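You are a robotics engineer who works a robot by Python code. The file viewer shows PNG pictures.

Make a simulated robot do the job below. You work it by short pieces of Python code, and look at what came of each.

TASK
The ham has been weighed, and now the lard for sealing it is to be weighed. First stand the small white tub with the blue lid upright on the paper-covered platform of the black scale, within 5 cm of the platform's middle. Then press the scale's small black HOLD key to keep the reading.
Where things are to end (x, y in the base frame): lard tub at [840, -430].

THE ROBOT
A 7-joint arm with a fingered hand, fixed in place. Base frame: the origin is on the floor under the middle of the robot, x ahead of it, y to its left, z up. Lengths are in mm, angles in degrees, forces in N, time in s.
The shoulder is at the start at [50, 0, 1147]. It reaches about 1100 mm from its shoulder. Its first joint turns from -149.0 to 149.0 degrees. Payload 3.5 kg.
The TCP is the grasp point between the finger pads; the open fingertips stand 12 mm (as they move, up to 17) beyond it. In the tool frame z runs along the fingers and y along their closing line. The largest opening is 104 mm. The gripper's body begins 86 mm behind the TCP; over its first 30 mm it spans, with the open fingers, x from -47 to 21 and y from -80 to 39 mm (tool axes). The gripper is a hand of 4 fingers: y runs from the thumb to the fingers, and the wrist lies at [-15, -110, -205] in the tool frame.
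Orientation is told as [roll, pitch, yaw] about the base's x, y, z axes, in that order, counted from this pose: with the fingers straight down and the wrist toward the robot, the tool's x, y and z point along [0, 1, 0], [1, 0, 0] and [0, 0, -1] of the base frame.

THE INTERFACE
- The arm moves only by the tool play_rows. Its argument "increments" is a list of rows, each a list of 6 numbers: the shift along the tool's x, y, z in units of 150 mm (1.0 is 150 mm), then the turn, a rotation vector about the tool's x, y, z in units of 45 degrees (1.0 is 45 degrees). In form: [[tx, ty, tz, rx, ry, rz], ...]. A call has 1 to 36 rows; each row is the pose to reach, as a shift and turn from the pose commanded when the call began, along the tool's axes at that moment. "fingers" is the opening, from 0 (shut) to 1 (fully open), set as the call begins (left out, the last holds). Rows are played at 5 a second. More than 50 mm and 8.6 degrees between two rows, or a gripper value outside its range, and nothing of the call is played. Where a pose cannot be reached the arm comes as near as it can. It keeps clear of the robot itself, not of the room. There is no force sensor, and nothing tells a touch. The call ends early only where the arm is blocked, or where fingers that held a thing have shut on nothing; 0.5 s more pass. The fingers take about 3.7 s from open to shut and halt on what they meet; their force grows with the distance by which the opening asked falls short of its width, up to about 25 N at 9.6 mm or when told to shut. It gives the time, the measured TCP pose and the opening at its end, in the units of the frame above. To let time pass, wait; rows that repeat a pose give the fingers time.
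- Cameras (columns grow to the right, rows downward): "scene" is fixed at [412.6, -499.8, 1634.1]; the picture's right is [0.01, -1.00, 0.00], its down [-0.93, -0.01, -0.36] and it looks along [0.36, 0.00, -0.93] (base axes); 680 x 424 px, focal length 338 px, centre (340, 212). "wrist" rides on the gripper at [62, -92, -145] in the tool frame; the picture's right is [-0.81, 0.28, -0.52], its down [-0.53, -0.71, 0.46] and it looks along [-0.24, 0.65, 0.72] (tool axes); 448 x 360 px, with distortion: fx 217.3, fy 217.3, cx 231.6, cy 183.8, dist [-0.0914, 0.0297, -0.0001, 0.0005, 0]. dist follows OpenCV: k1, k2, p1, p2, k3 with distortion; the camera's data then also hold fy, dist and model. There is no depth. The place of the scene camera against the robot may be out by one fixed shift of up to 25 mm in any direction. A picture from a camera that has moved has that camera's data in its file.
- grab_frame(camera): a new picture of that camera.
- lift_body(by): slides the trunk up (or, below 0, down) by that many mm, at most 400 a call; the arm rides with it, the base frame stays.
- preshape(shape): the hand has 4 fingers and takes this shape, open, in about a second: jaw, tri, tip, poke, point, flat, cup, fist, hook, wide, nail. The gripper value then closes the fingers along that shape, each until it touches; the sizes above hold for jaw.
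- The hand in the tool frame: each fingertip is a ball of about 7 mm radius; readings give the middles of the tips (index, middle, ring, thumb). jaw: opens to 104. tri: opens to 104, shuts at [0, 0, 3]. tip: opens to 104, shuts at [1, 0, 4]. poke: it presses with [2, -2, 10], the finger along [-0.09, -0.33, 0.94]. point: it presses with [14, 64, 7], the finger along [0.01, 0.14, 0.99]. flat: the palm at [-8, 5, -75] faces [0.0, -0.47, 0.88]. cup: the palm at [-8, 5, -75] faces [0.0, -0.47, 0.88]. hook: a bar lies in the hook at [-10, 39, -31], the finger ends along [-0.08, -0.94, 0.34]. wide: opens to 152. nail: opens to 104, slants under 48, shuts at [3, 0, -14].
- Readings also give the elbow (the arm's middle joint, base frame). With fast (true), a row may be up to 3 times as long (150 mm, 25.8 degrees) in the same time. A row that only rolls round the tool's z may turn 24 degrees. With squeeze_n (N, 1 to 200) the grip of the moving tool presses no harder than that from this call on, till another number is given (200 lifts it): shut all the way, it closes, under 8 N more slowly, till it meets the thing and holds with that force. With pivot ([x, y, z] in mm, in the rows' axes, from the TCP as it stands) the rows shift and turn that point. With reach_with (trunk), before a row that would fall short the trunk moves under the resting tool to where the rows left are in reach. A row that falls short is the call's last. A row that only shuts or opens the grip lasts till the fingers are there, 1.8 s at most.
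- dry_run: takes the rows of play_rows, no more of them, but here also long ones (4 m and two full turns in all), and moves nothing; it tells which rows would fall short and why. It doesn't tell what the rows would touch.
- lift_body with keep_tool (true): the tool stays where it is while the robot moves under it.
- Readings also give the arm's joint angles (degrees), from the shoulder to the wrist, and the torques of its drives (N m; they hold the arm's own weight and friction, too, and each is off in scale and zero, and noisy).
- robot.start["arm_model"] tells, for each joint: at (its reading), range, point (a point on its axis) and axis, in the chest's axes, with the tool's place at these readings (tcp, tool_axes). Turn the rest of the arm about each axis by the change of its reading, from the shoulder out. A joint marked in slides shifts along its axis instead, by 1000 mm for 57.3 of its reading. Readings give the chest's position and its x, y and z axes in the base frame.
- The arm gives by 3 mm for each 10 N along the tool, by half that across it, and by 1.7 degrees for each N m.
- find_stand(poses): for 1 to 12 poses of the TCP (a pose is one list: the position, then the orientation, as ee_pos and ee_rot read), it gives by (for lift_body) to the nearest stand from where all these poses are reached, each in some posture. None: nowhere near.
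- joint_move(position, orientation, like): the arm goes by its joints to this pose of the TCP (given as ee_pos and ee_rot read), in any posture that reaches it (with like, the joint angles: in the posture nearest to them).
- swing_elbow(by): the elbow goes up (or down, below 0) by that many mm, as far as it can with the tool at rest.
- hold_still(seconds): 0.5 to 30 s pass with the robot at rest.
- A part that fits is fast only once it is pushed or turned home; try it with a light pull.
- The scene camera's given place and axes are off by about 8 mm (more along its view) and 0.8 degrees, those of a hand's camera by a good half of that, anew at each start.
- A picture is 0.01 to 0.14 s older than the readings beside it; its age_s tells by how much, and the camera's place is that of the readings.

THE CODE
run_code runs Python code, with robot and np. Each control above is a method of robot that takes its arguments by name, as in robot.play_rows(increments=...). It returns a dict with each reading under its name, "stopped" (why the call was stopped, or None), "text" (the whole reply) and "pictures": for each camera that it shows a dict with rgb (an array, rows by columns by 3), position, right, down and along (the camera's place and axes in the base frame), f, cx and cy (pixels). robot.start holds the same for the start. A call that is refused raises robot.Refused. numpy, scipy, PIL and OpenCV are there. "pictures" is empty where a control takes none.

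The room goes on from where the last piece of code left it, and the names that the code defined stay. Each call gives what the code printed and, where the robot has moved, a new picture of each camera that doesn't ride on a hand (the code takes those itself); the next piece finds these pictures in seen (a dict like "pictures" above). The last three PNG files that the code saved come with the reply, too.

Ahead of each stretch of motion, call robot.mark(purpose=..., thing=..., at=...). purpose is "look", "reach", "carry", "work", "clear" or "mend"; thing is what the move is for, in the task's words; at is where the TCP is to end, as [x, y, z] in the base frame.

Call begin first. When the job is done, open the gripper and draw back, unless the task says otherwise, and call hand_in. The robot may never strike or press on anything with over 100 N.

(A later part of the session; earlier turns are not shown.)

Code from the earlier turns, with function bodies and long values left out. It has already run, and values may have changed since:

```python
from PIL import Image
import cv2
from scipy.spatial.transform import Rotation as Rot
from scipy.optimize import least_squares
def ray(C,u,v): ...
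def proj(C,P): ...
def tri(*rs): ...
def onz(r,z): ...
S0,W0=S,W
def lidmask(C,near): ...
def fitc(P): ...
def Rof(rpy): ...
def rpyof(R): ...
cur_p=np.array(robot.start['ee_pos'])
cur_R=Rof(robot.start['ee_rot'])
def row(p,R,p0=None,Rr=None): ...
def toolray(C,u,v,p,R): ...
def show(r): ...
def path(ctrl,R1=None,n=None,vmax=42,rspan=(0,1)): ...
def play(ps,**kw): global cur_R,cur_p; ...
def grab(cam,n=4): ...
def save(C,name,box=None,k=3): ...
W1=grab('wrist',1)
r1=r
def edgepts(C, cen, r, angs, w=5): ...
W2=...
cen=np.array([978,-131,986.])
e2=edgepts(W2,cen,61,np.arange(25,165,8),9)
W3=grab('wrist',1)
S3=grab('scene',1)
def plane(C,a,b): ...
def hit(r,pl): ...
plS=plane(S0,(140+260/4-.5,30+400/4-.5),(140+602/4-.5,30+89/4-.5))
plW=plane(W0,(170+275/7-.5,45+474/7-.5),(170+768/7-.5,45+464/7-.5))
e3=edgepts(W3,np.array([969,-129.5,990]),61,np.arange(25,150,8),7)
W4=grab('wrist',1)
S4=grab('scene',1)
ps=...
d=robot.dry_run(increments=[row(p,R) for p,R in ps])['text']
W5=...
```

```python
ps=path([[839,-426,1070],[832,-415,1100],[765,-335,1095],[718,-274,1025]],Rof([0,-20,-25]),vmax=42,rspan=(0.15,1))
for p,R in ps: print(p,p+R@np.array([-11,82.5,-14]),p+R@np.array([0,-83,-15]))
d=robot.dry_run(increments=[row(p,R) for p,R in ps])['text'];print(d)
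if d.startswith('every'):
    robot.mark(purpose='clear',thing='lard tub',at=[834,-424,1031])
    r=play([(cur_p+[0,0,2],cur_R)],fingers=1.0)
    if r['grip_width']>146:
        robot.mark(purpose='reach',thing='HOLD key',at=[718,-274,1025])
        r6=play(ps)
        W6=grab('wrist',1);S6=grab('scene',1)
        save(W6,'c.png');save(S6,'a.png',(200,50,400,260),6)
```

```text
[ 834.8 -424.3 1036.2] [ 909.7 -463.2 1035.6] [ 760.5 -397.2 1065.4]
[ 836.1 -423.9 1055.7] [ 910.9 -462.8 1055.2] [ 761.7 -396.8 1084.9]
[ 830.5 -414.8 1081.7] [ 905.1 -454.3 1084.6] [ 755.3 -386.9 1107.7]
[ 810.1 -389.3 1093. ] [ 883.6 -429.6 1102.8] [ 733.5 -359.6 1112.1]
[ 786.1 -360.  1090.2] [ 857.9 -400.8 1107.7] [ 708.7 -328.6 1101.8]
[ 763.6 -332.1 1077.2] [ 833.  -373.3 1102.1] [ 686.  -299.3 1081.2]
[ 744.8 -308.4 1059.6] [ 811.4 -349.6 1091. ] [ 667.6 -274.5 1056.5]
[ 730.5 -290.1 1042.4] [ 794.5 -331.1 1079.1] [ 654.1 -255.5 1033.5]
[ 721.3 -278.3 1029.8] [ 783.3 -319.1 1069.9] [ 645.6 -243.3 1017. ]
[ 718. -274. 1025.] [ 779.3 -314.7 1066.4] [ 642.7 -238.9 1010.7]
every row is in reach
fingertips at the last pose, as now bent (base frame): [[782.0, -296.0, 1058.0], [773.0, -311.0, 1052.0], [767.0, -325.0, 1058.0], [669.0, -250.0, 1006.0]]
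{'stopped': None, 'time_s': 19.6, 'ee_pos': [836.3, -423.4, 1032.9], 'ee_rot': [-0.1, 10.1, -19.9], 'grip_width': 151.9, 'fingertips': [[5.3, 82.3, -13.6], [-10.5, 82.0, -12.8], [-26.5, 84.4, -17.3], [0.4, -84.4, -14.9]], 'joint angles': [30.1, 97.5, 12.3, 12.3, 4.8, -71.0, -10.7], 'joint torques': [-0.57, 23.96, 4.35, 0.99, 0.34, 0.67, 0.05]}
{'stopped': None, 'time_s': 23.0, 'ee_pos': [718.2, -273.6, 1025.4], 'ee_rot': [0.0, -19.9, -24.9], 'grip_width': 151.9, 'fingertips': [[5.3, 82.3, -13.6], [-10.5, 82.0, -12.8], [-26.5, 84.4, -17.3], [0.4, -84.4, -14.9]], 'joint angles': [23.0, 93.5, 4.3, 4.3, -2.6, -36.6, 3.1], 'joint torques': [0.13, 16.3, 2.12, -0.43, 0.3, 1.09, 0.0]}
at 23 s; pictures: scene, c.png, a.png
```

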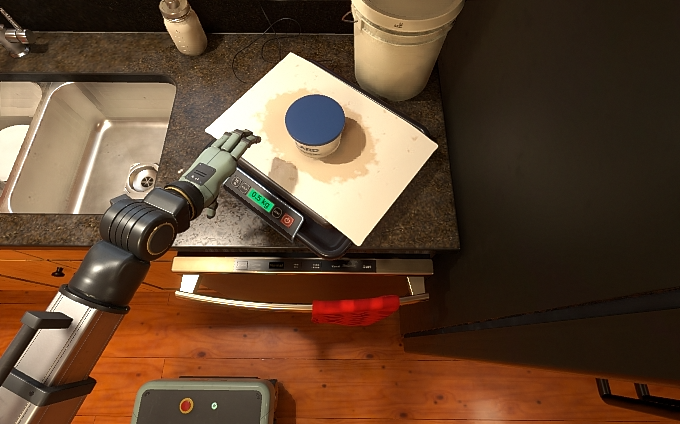

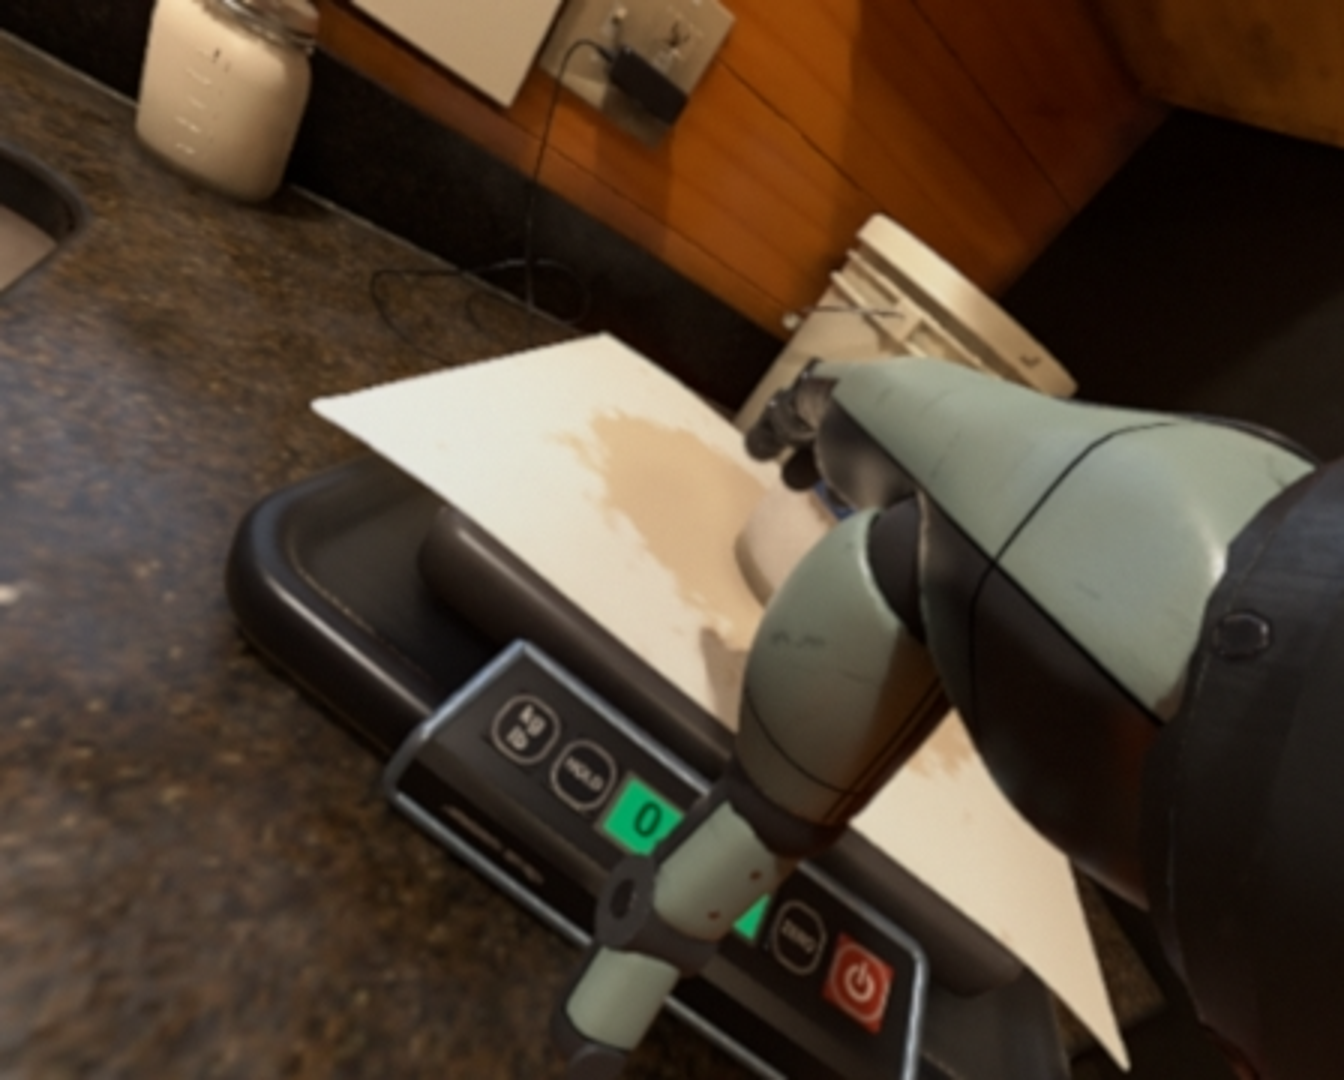

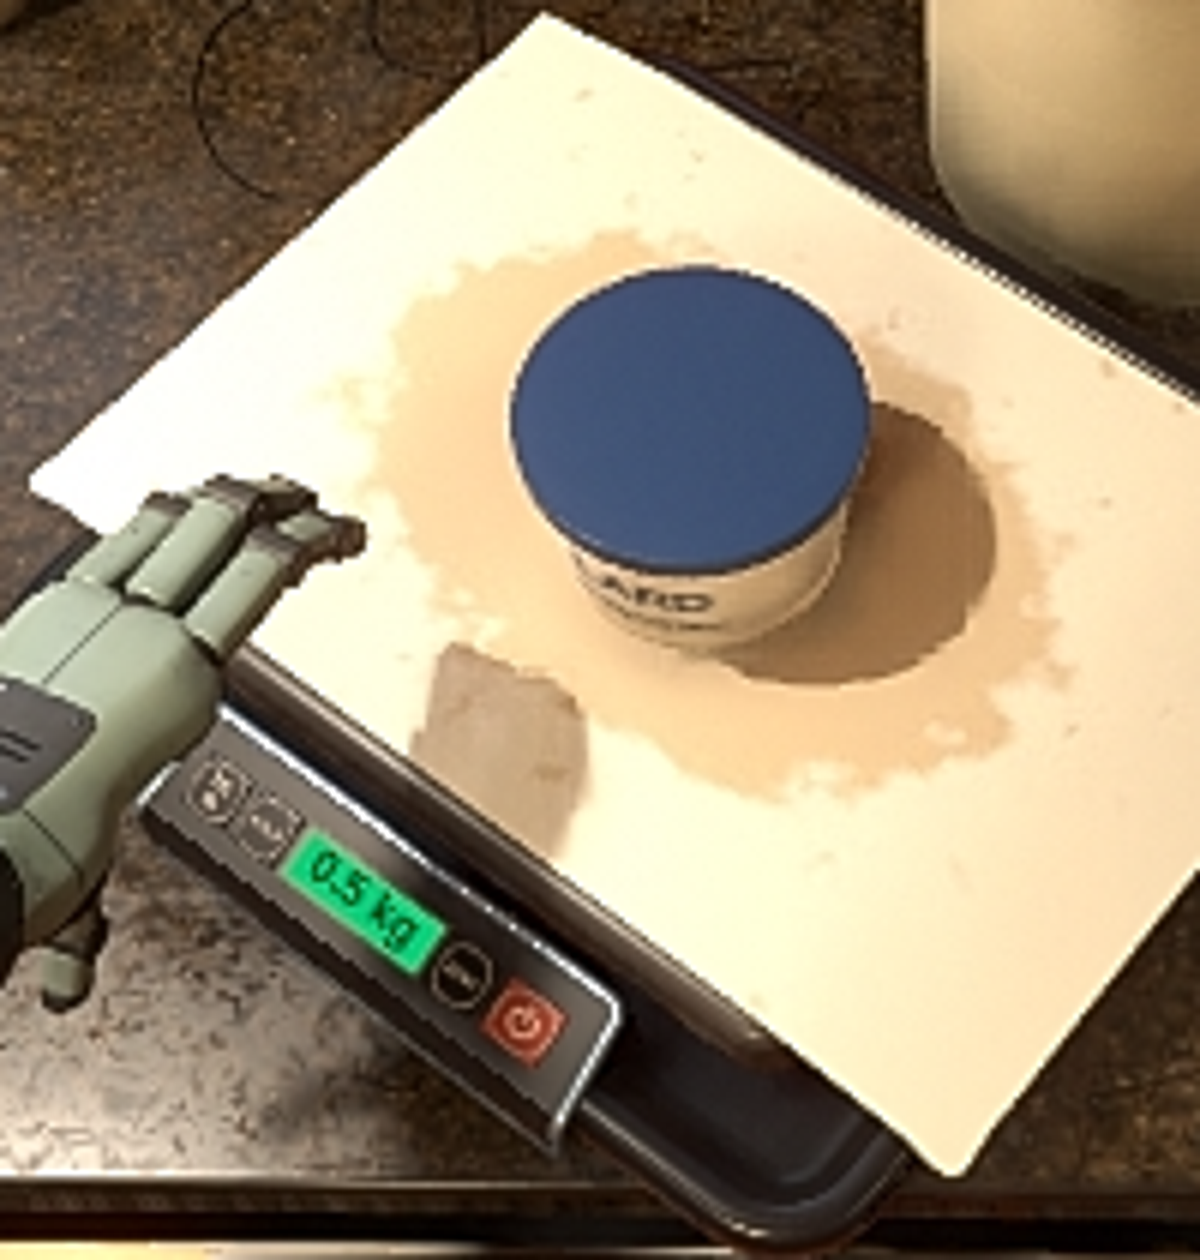

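```python
r7=robot.preshape(shape='poke');show(r7)
W7=grab('wrist',1);S7=grab('scene',1)
save(W7,'c.png',(110,150,330,360),6);save(S7,'a.png',(190,140,320,250),10)
save(W6,'b.png',(110,150,330,360),6)
```

```text
{'stopped': None, 'time_s': 24.6, 'ee_pos': [718.1, -273.6, 1025.3], 'ee_rot': [0.0, -19.9, -24.9], 'grip_width': 0.0, 'fingertips': [[1.3, 7.5, 4.8], [-9.4, -2.4, -41.4], [-25.0, -6.9, -48.6], [10.5, -0.1, -36.8]], 'joint angles': [23.0, 93.5, 4.3, 4.3, -2.5, -36.6, 3.1], 'joint torques': [0.14, 16.76, 1.87, -0.6, 0.18, 0.9, 0.0]}
at 25 s; pictures: scene, c.png, a.png, b.png
```

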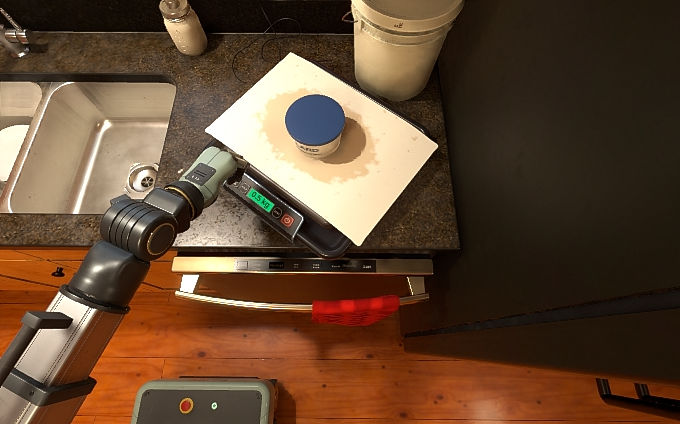

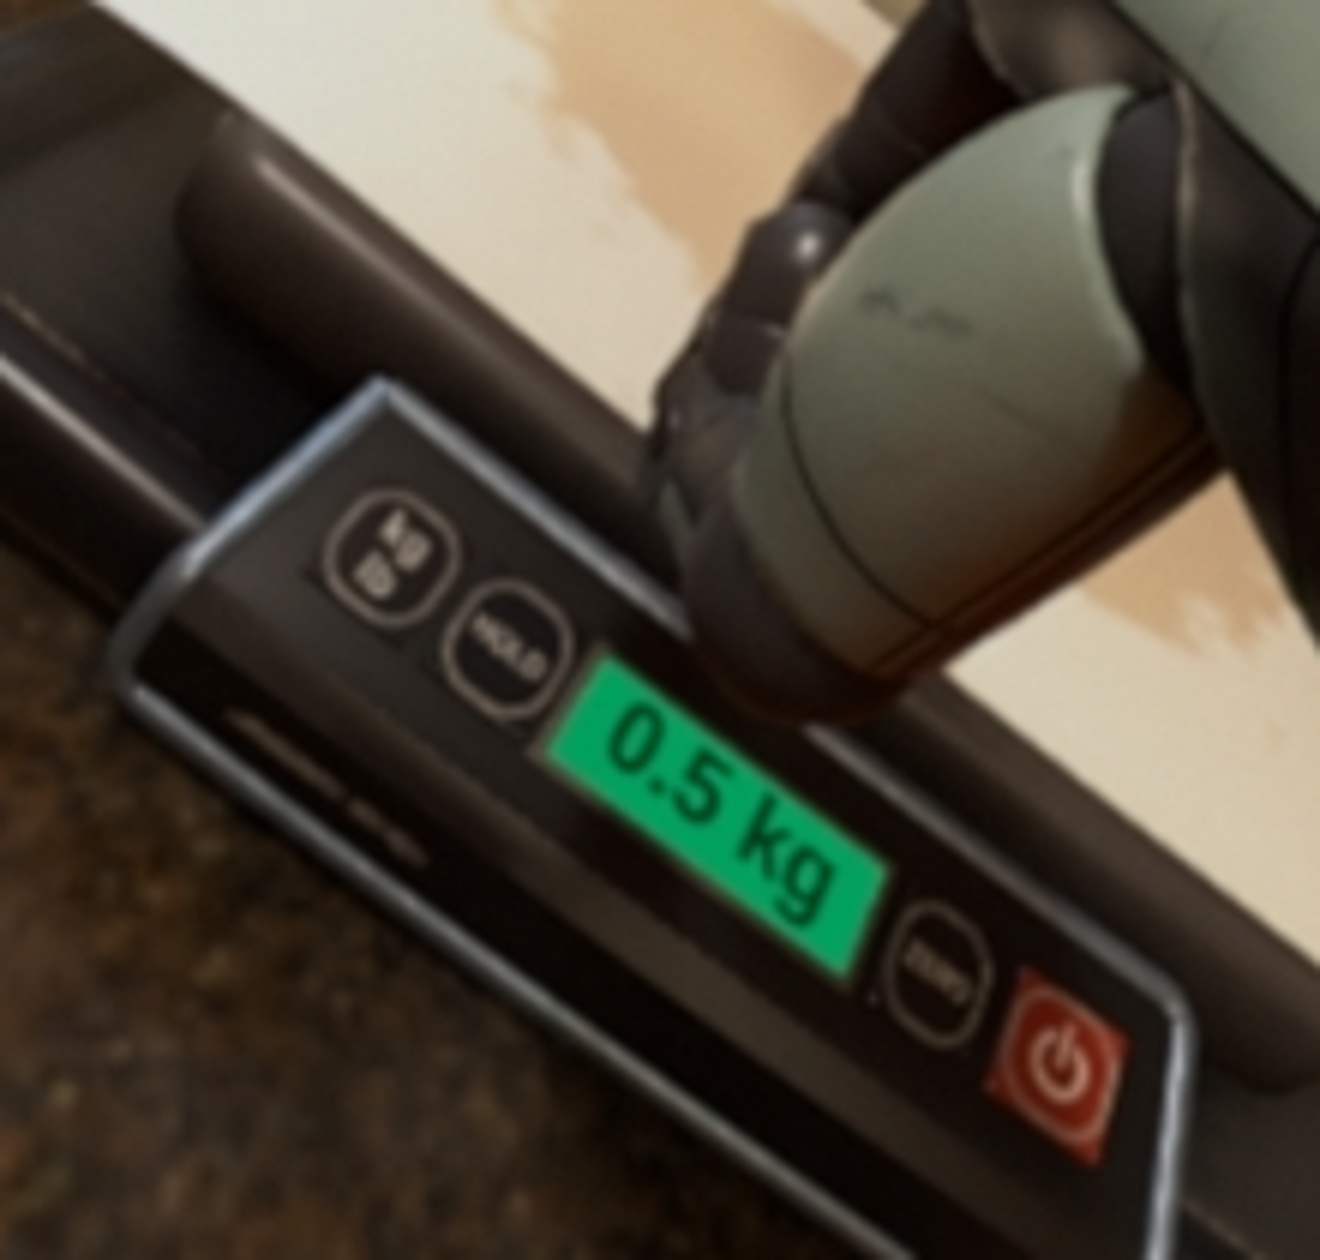

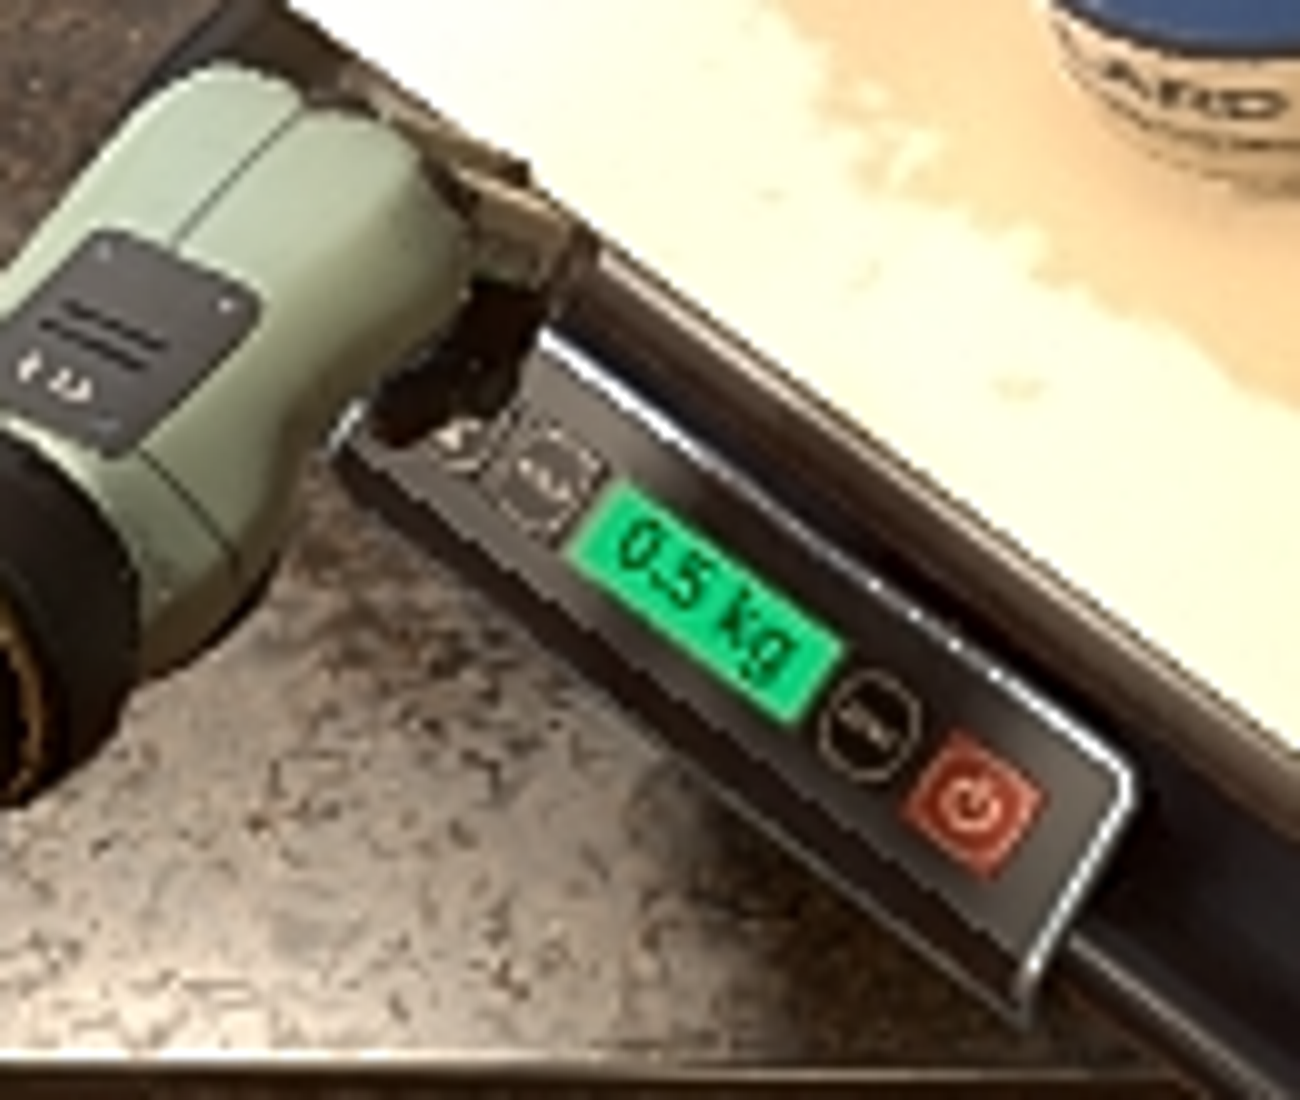

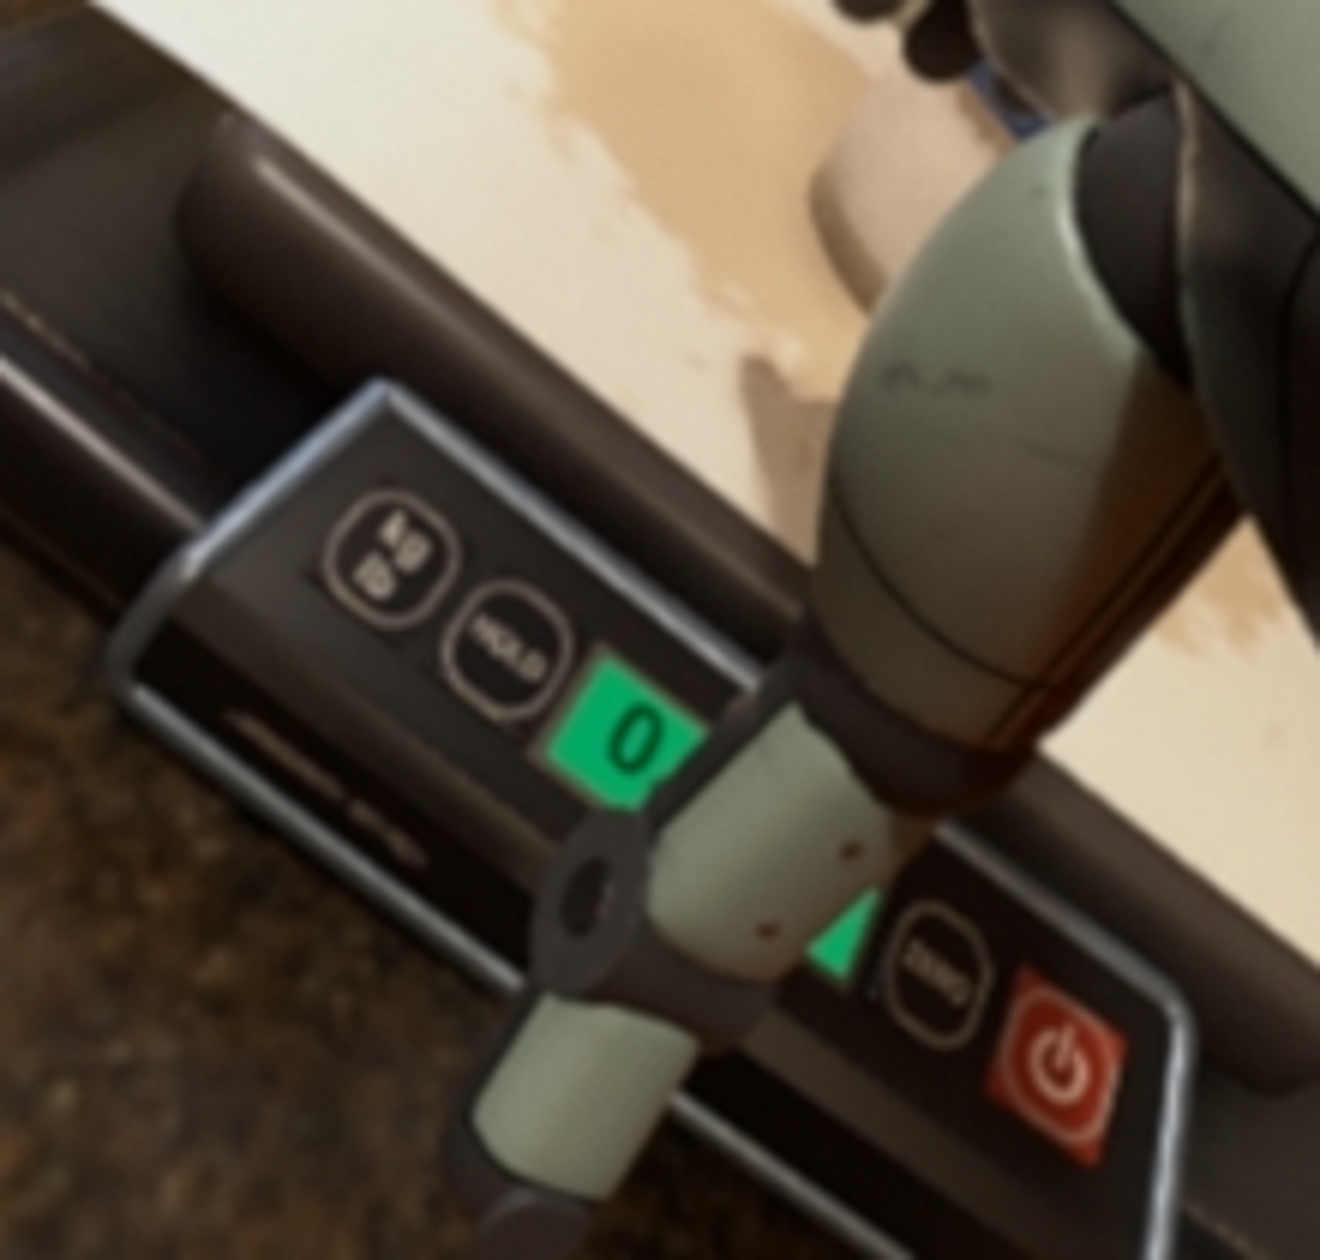

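```python
print(robot.dry_run(increments=[[0]*6])['text'],cur_p)
def px(o,k): return lambda u,v:(o[0]+u/k-.5,o[1]+v/k-.5)
s7=px((190,140),10);w7=px((110,150),6);w0=px((170,45),7);f3=px((0,0),3);s6=px((200,50),6);f2=px((0,0),2);s4=px((140,30),4)
cams={'S':S7,'W0':W0,'W5':W5,'W6':W6,'W7':W7,'W1':W1,'W4':W4}
obs={
'hold':{'S':s7(545,482),'W7':w7(508,649),'W0':w0(390,937)},
'kg':{'S':s6(216,792),'W7':w7(392,558),'W0':w0(350,874)},
'zero':{'S':s7(868,727),'W7':w7(938,974)},
'pow':{'S':s7(973,805),'W7':w7(1060,1065)},
'dTL':{'S':s7(620,478),'W7':w7(605,651),'W0':w0(440,961)},
'dBL':{'S':s7(566,554),'W7':w7(543,750),'W0':w0(382,989)},
'dTR':{'S':s7(845,645),'W7':w7(888,868)},
'dBR':{'S':s7(794,727),'W7':w7(846,981),'W0':w0(490,1183)},
'pL':{'S':s6(27,484),'W6':f3(309,404),'W0':w0(270,476)},
'pF':{'S':s6(546,11),'W6':f3(607,332),'W0':w0(768,463),'W5':f3(552,135)},
'pN':{'S':s6(957,1182),'W6':f3(1129,1076),'W0':px((170,150),7)(950,962)},
'spot':{'S':s6(549,771),'W5':f3(441,1021)},
'spot2':{'S':s6(584,94),'W5':f3(578,212)},
'crumb':{'S':s4(161,564),'W0':f2(329,258),'W6':f3(5,594)},
'drain':{'S':s4(28,605),'W0':f2(194,242),'W4':f3(25,687)},
'frame':{'W0':f2(547,112),'W6':f3(509,108)},
}
def adj(C,x):
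    B=np.array([C['right'],C['down'],C['along']]).T;B2=B@Rot.from_rotvec(x[3:6],degrees=True).as_matrix()
    D=dict(C);D['position']=C['position']+B@x[:3];D['right'],D['down'],D['along']=B2.T;return D
def tipw(r,i): return np.array(r['ee_pos'])+Rof(r['ee_rot'])@np.array(r['fingertips'][i])
s0=px((60,190),8);s1=px((145,15),12)
known=[('S',tipw(robot.start,1),s0(965,295),1.5),('S',tipw(robot.start,3),s0(770,962),1.5),('S',tipw(r1,3),s1(340,1015),1),('S',tipw(r1,1),s1(553,283),1),('S',tipw(r6,3),s6(66,984),1),
 ('W6',tipw(r6,0),f3(764,442),2),('W6',tipw(r6,1),f3(801,471),2),('W6',tipw(r6,3),f3(603,1022),3)]
names=list(obs);X0=np.array([tri(*[ray(cams[c],*p) for c,p in obs[n].items()])[0] for n in names])
def res(x,uk):
    cs={k:adj(C,x[:6] if k=='S' else x[6:12]) for k,C in cams.items()};X=x[12:].reshape(-1,3)
    o=[x[:3]/[8,8,12],x[3:6]/.5,x[6:9]/[3,3,4],x[9:12]/.35]
    for n,P in zip(names,X):
        for c,p in obs[n].items(): o.append((proj(cs[c],P)[0]-p)/(.4 if c=='S' else .6))
    if uk:
        for c,P,p,sg in known:o.append((proj(cs[c],P)[0]-p)/sg)
    return np.concatenate(o)
print(dict(zip(names,X0)))
for uk in(0,1):
    f=least_squares(res,np.r_[np.zeros(12),X0.ravel()],args=(uk,));X=f.x[12:].reshape(-1,3)
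    sd=np.sqrt(np.diag(np.linalg.inv(f.jac.T@f.jac)))
    print(uk,f.cost,f.x[:12],sd[12:15]);print(dict(zip(names,X)))
Q=X[4:8];n=np.linalg.svd(Q-Q.mean(0))[2][2];print('normal',n*100*np.sign(n[2]))
Sc=adj(S7,f.x[:6]);print(fitc(np.array([onz(ray(Sc,*p),1052) for p in lidmask(S7,None)])))
```

```text
every row is in reach
fingertips at the last pose, as now bent (base frame): [[727.0, -276.0, 1024.0], [700.0, -275.0, 1064.0], [688.0, -286.0, 1070.0], [712.0, -259.0, 1062.0]] [ 718. -274. 1025.]
{'hold': array([ 729.2, -281. ,  951.3]), 'kg': array([ 744. , -260.6,  951.1]), 'zero': array([ 669.7, -358.9,  952.5]), 'pow': array([ 651.9, -382.7,  952.3]), 'dTL': array([ 728.5, -298.4,  955.2]), 'dBL': array([ 713. , -286.5,  947.7]), 'dTR': array([ 688.1, -352.9,  954.7]), 'dBR': array([ 672.2, -340.9,  947.1]), 'pL': array([ 872.1, -171.9,  962.4]), 'pF': array([1111. , -358.8,  966.9]), 'pN': array([ 593.2, -535.5,  955.8]), 'spot': array([ 740.5, -384.8,  972.6]), 'spot2': array([1077. , -378.9,  954.8]), 'crumb': array([ 792.3, -108. ,  911.1]), 'drain': array([875.4, 114.9, 679.5]), 'frame': array([1228.3, -237.8, 1053.3])}
0 14.825773785774418 [-9.5  7.6 -2.   0.5  0.3  0.3  5.6 -0.7 -1.5 -0.1 -0.2  0.1] [1.9 2.7 2.3]
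{'hold': array([ 723.6, -279.8,  961.8]), 'kg': array([ 738.1, -259.8,  962.3]), 'zero': array([ 666. , -355. ,  961.9]), 'pow': array([ 648.5, -378.4,  961.3]), 'dTL': array([ 722.9, -297. ,  965.2]), 'dBL': array([ 707.6, -285.3,  958.4]), 'dTR': array([ 683.9, -349.1,  964.1]), 'dBR': array([ 668.1, -338.3,  956.8]), 'pL': array([ 865.5, -173.9,  971.5]), 'pF': array([1108.2, -359.6,  971.7]), 'pN': array([ 590.4, -530.1,  963.8]), 'spot': array([ 739.3, -383.9,  978.2]), 'spot2': array([1059.8, -379.4,  974.5]), 'crumb': array([ 783.6, -113.7,  927.4]), 'drain': array([876.4, 113.2, 685. ]), 'frame': array([1224., -240., 1057.])}
1 19.956748892376027 [-8.4  8.   6.1  0.5  0.2  0.2  3.6  2.2  1.1  0.  -0.1 -0. ] [1.1 1.  1.4]
{'hold': array([ 723.7, -280.7,  958.1]), 'kg': array([ 738.2, -260.8,  958.6]), 'zero': array([ 666.3, -355.7,  958.6]), 'pow': array([ 648.9, -378.9,  958.2]), 'dTL': array([ 723. , -297.9,  961.7]), 'dBL': array([ 707.8, -286.2,  954.8]), 'dTR': array([ 684.2, -349.8,  960.8]), 'dBR': array([ 668.3, -339.1,  953.4]), 'pL': array([ 864.7, -174.9,  967.9]), 'pF': array([1104.9, -359.5,  969.4]), 'pN': array([ 591. , -529.9,  961.2]), 'spot': array([ 738.3, -384.2,  976.3]), 'spot2': array([1056.8, -379.3,  972. ]), 'crumb': array([ 783.5, -115. ,  923.5]), 'drain': array([875.3, 111.2, 682.3]), 'frame': array([1227.8, -240.9, 1052.8])}
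normal [-29.   19.6  93.7]
(array([ 835.9, -437.1]), np.float64(58.4), np.float64(0.61))
at 25 s; pictures: scene
```

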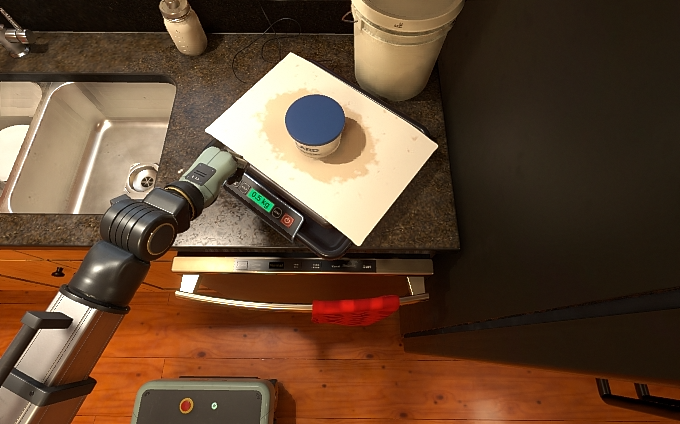

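```python
key=np.array([724,-280.6,958.]);nk=np.array([-.79*.342,.61*.342,.94]);nk/=np.linalg.norm(nk)
Rk=Rof([0,-32,-33]);tip=np.array([1.5,5.5,4.5])
pre=key+nk*18-Rk@tip
ps=path([pre+nk*20,pre],Rk,n=6)
d=robot.dry_run(increments=[row(p,R) for p,R in ps])['text'];print(d,pre)
if d.startswith('every'):
    robot.mark(purpose='reach',thing='HOLD key',at=[float(v) for v in pre])
    r8=play(ps)
    W8=grab('wrist',1);S8=grab('scene',1)
    T=tipw(r8,0);print('tip',T,'height',(T-key)@nk,'lateral',T-key-nk*((T-key)@nk))
    for C,x,box,k,nm in((W8,f.x[6:12],(150,140,330,300),7,'c.png'),(S8,f.x[:6],(190,140,320,250),10,'a.png')):
        save(C,nm,box,k);a=np.array(Image.open(nm))
        for P,col in((T,(255,0,0)),(key,(255,255,0)),(X[1],(0,255,255))):
            u,v=(proj(adj(C,x),P)[0]+.5-box[:2])*k;cv2.circle(a,(int(u),int(v)),4,col,-1)
        Image.fromarray(a).save(nm)
```

```text
every row is in reach
fingertips at the last pose, as now bent (base frame): [[722.0, -278.0, 976.0], [688.0, -268.0, 1011.0], [673.0, -278.0, 1015.0], [702.0, -255.0, 1009.0]] [ 712.4 -274.3  975.8]
{'stopped': None, 'time_s': 26.4, 'ee_pos': [713.2, -273.8, 975.9], 'ee_rot': [0.2, -31.9, -32.8], 'grip_width': 0.0, 'fingertips': [[2.7, -0.1, 2.6], [-8.6, -4.1, -46.4], [-24.7, -6.0, -55.4], [5.7, -4.1, -41.1]], 'joint angles': [20.1, 84.0, 3.4, 3.4, -37.5, -19.5, 40.6], 'joint torques': [-0.31, 15.15, -4.11, -4.32, -0.02, 0.9, 0.09]}
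tip [ 715.7 -272.2  973.6] height 18.686254055619795 lateral [-3.2  4.5 -1.9]
at 26 s; pictures: scene, c.png, a.png
```

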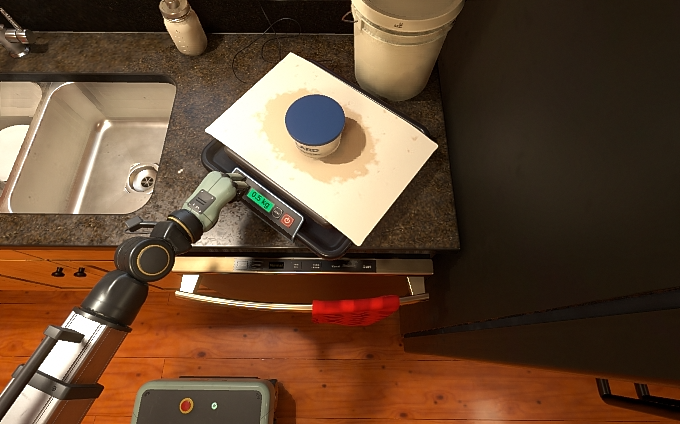

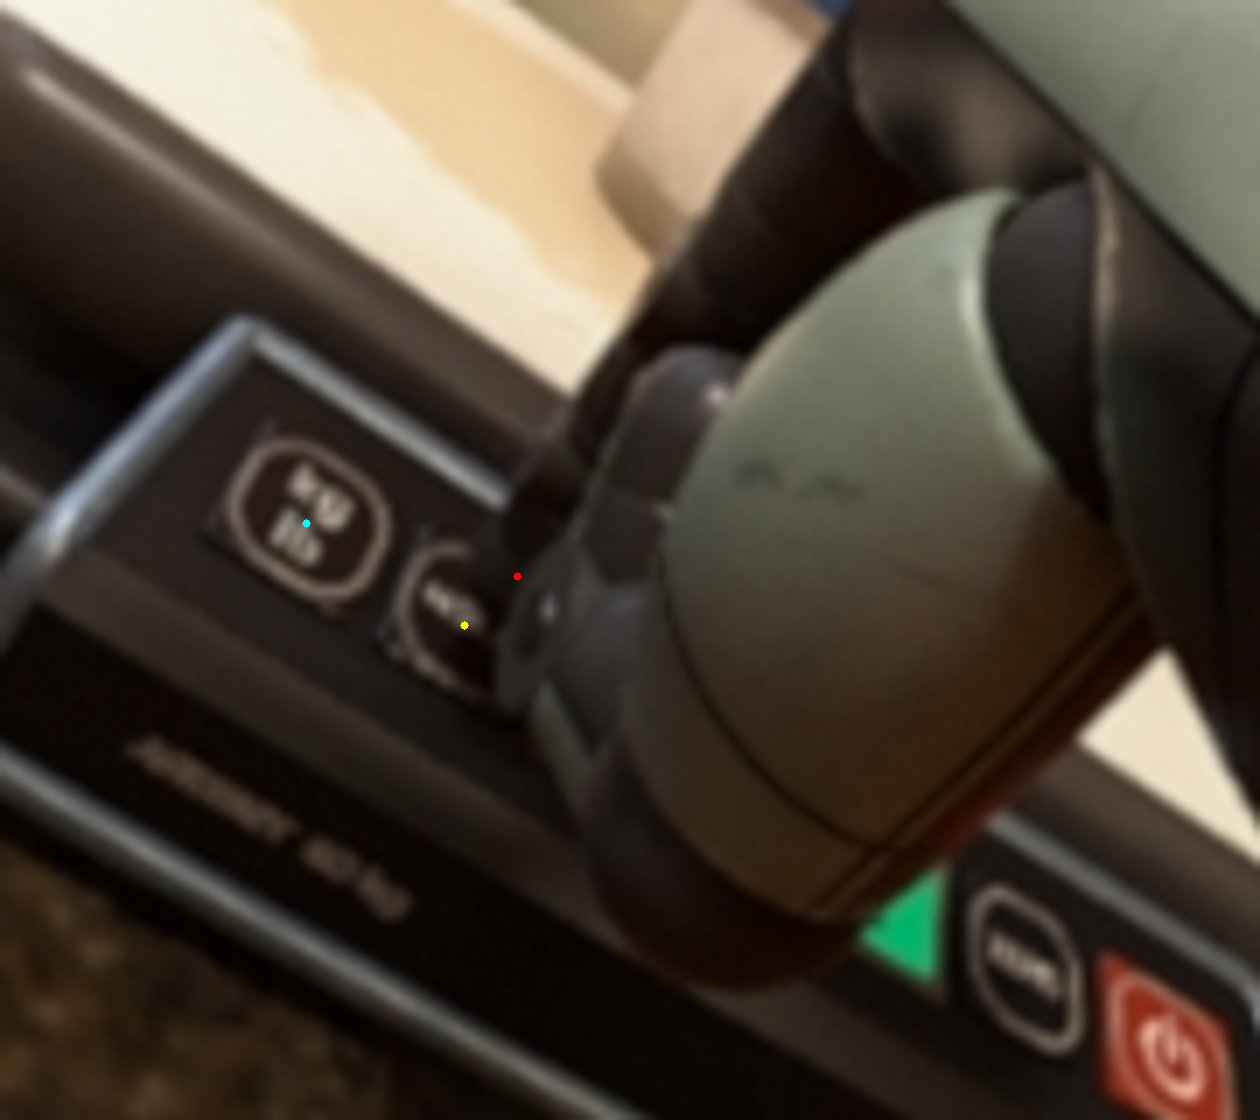

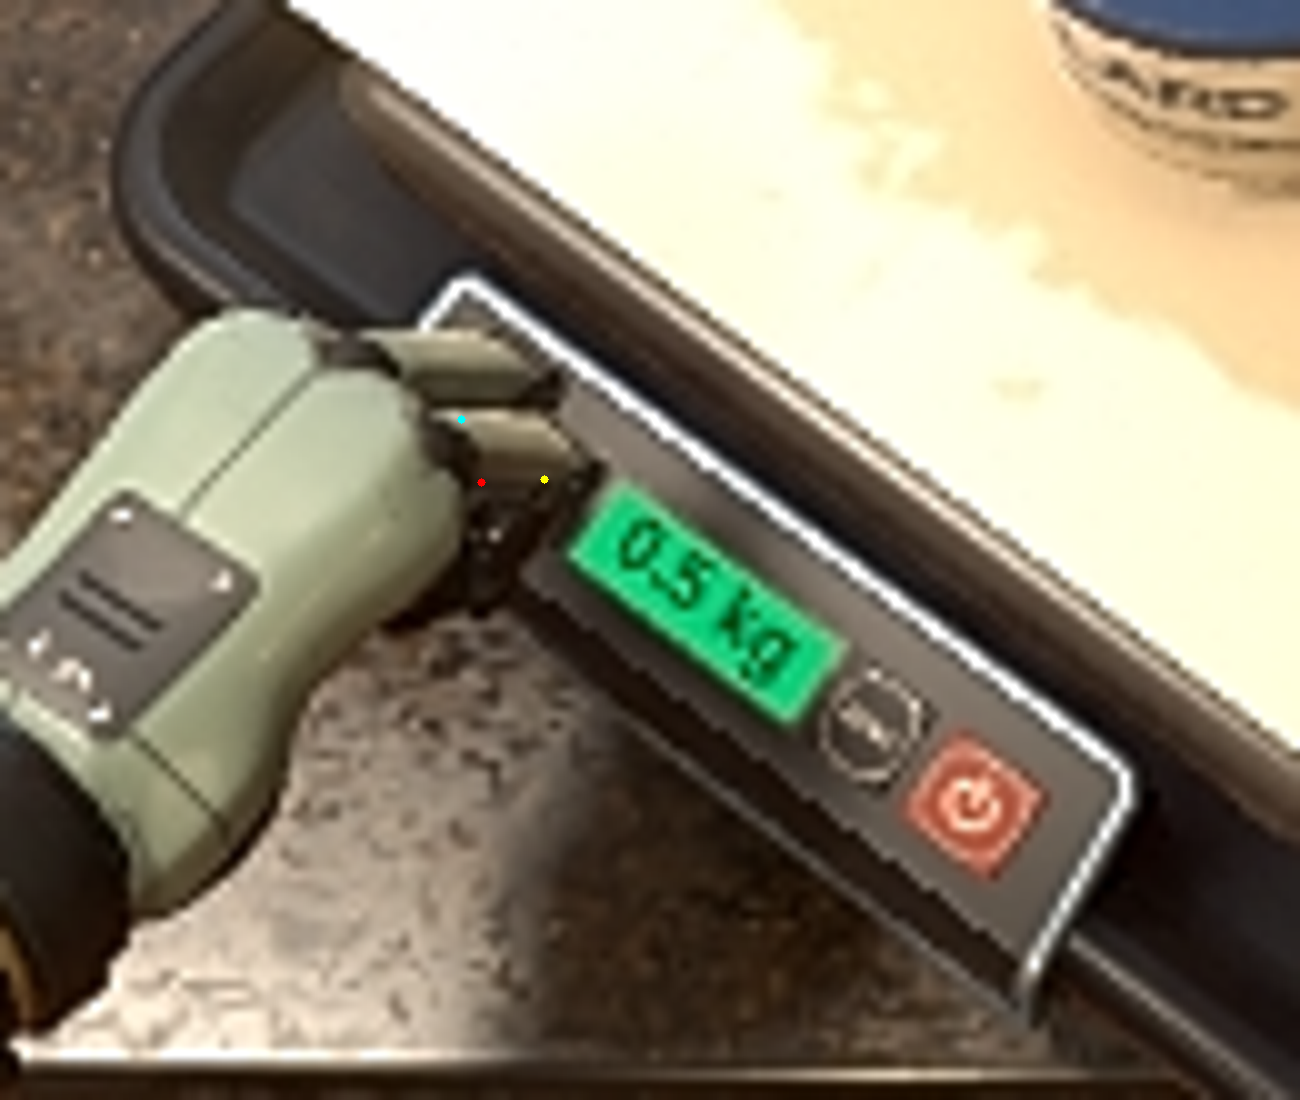

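```python
lat=T-key-nk*((T-key)@nk);b=cur_p-lat
ps=[(cur_p-lat*.7-nk*3,Rk),(b-nk*8,Rk),(b-nk*12,Rk),(b-nk*14.5,Rk),(b-nk*16.5,Rk)]
robot.mark(purpose='work',thing='HOLD key',at=[float(v) for v in ps[-1][0]])
r9=play(ps)
W9=grab('wrist',1);S9=grab('scene',1)
T9=tipw(r9,0);print('cmd',cur_p,'tip',T9,'height',(T9-key)@nk,'lateral',T9-key-nk*((T9-key)@nk))
save(W9,'c.png',(150,140,330,300),7);save(S9,'a.png',(190,140,320,250),10)
```

```text
{'stopped': None, 'time_s': 28.0, 'ee_pos': [718.3, -278.9, 968.9], 'ee_rot': [0.4, -32.0, -32.9], 'grip_width': 0.0, 'fingertips': [[2.4, 1.3, 3.0], [-8.6, -4.1, -46.4], [-24.7, -6.0, -55.4], [5.7, -4.1, -41.1]], 'joint angles': [20.6, 83.0, 3.7, 3.7, -38.6, -18.1, 41.9], 'joint torques': [0.29, 9.54, 1.13, 0.6, 0.29, -0.25, -0.11]}
cmd [ 720.1 -282.2  962.2] tip [ 721.9 -278.3  967.1] height 9.565590827244822 lateral [0.5 0.3 0.1]
at 28 s; pictures: scene, c.png, a.png
```

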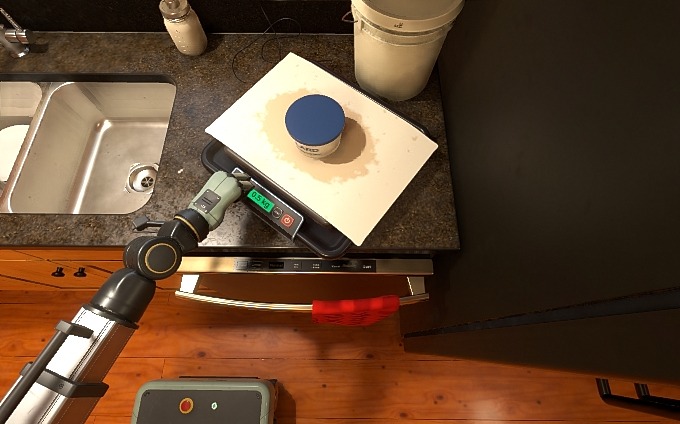

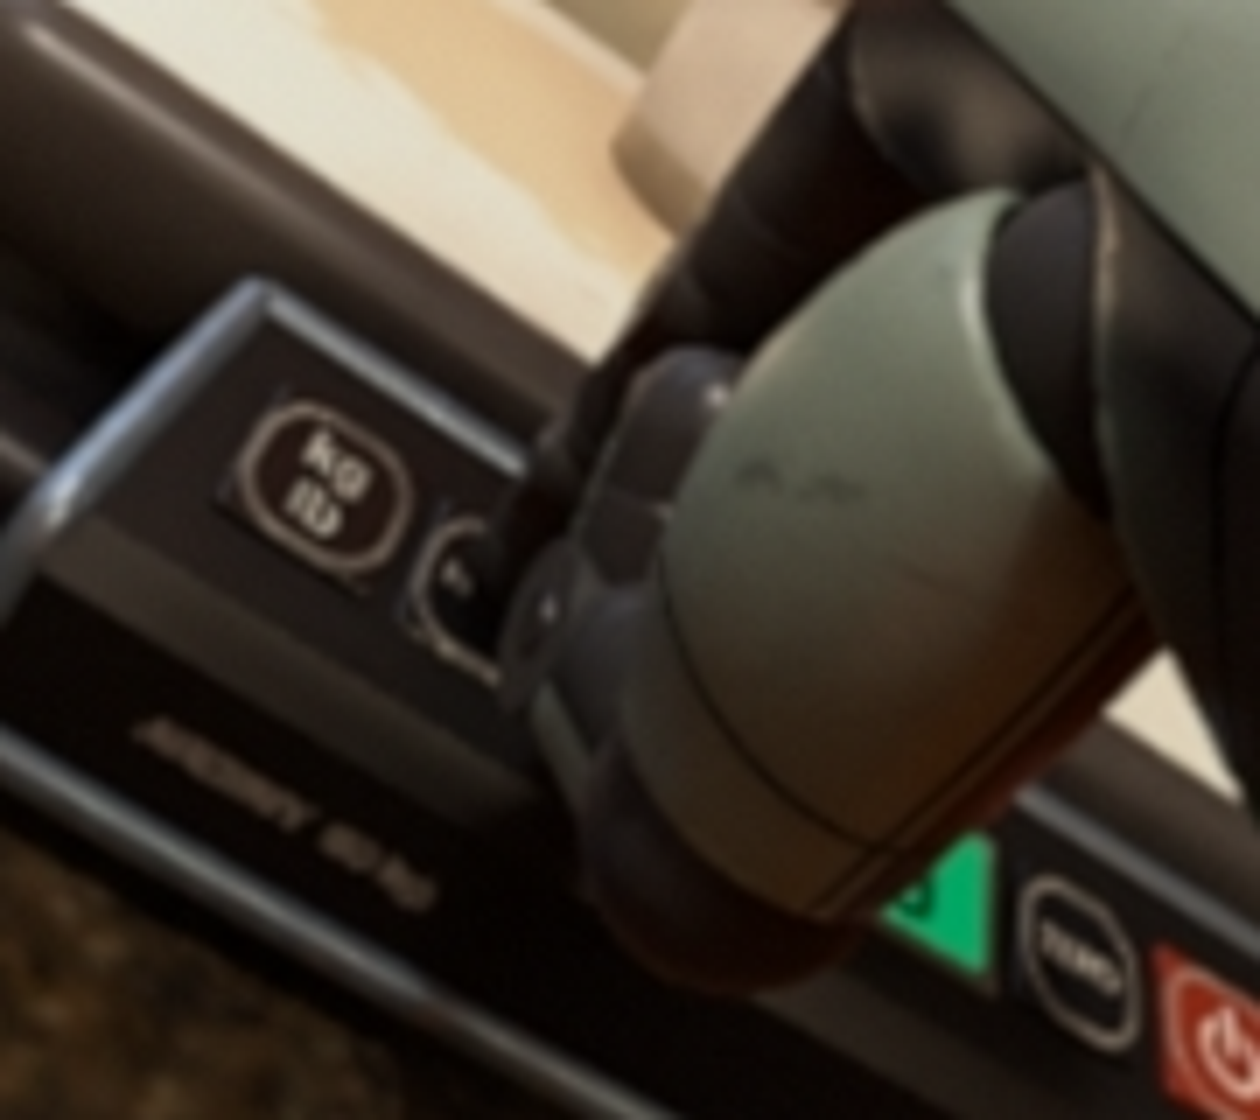

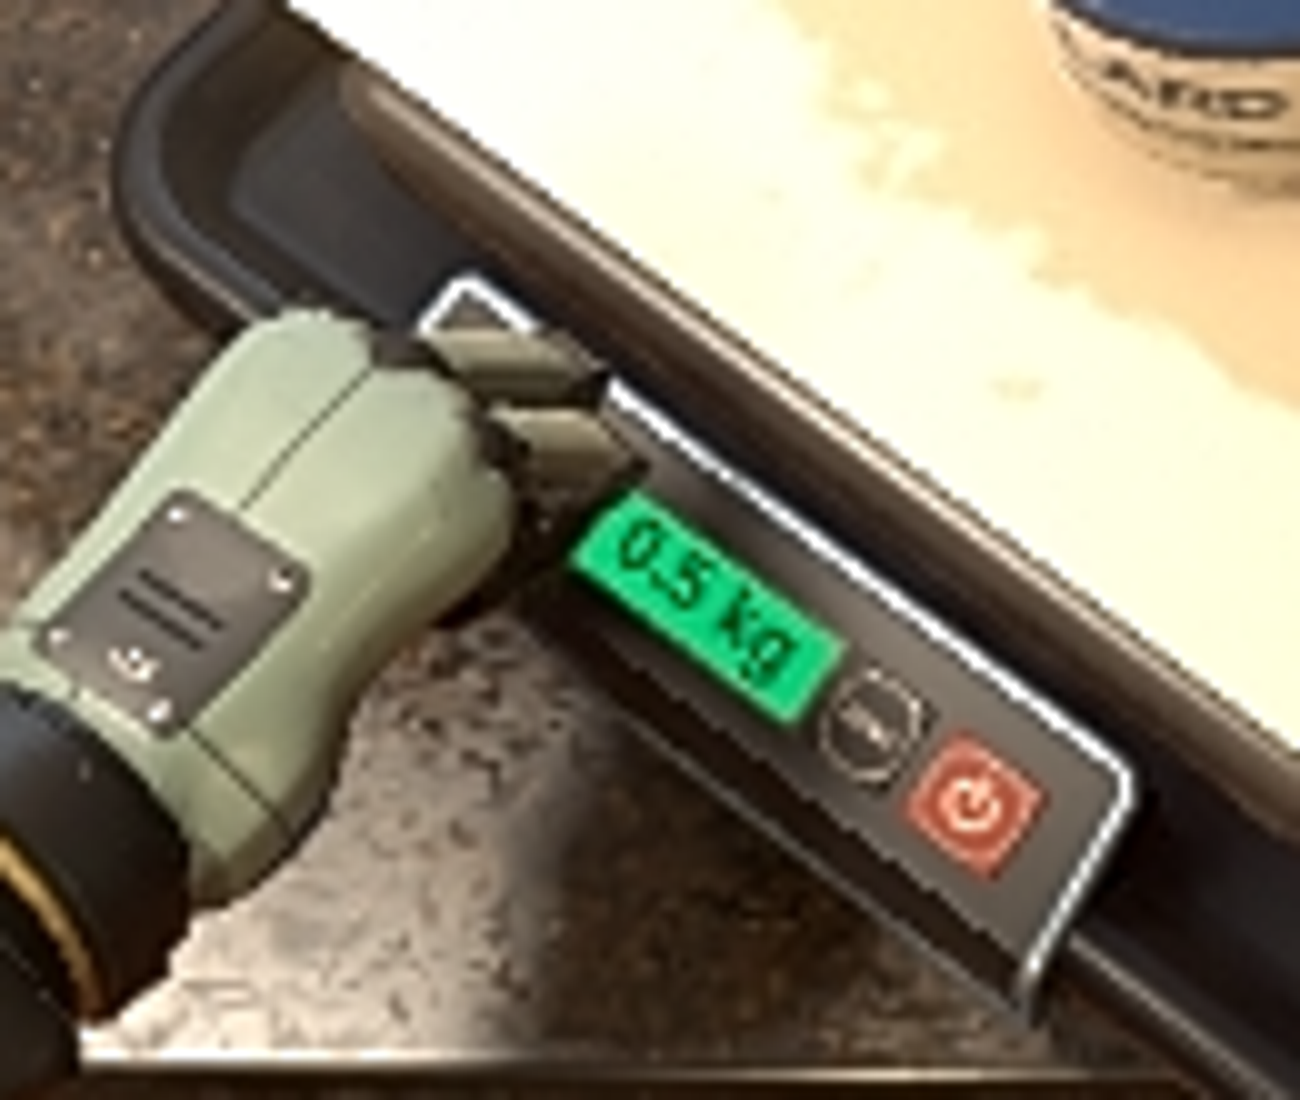

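```python
ex=np.array([-.61,-.79,0]);ex/=np.linalg.norm(ex);ey=np.cross(ex,nk)
def rect(C,x=None,k=14,box=(-45,25,-22,24)):
    u,v=np.meshgrid(np.arange(box[0],box[1],1/k),np.arange(box[2],box[3],1/k))
    P=key+u.reshape(-1,1)*ex+v.reshape(-1,1)*ey
    q=proj(adj(C,f.x[6:12]),P).astype(np.float32)
    im=cv2.remap(C['rgb'],q[:,0].reshape(u.shape),q[:,1].reshape(u.shape),cv2.INTER_CUBIC)
    return (255*np.clip(im/200,0,1)**.6).astype(np.uint8)
A7,A8,A9=rect(W7),rect(W8),rect(W9)
def shift(a,b,box):
    x0,y0,x1,y1=box;m=35
    t=a[y0:y1,x0:x1].mean(2).astype(np.float32);s=b[y0-m:y1+m,x0-m:x1+m].mean(2).astype(np.float32)
    c=cv2.matchTemplate(s,t,cv2.TM_CCOEFF_NORMED);_,mx,_,l=cv2.minMaxLoc(c);return ((l[0]-m)/14,(l[1]-m)/14,mx)
print('kg',shift(A8,A9,(110,140,440,480)),'hold ring',shift(A8,A9,(470,330,640,480)))
Image.fromarray(np.vstack([A8,A9])).save('c.png')
```

```text
kg (0.14285714285714285, 0.14285714285714285, 0.9655114412307739) hold ring (-0.2857142857142857, 1.3571428571428572, 0.9425926804542542)
at 28 s; pictures: c.png
```

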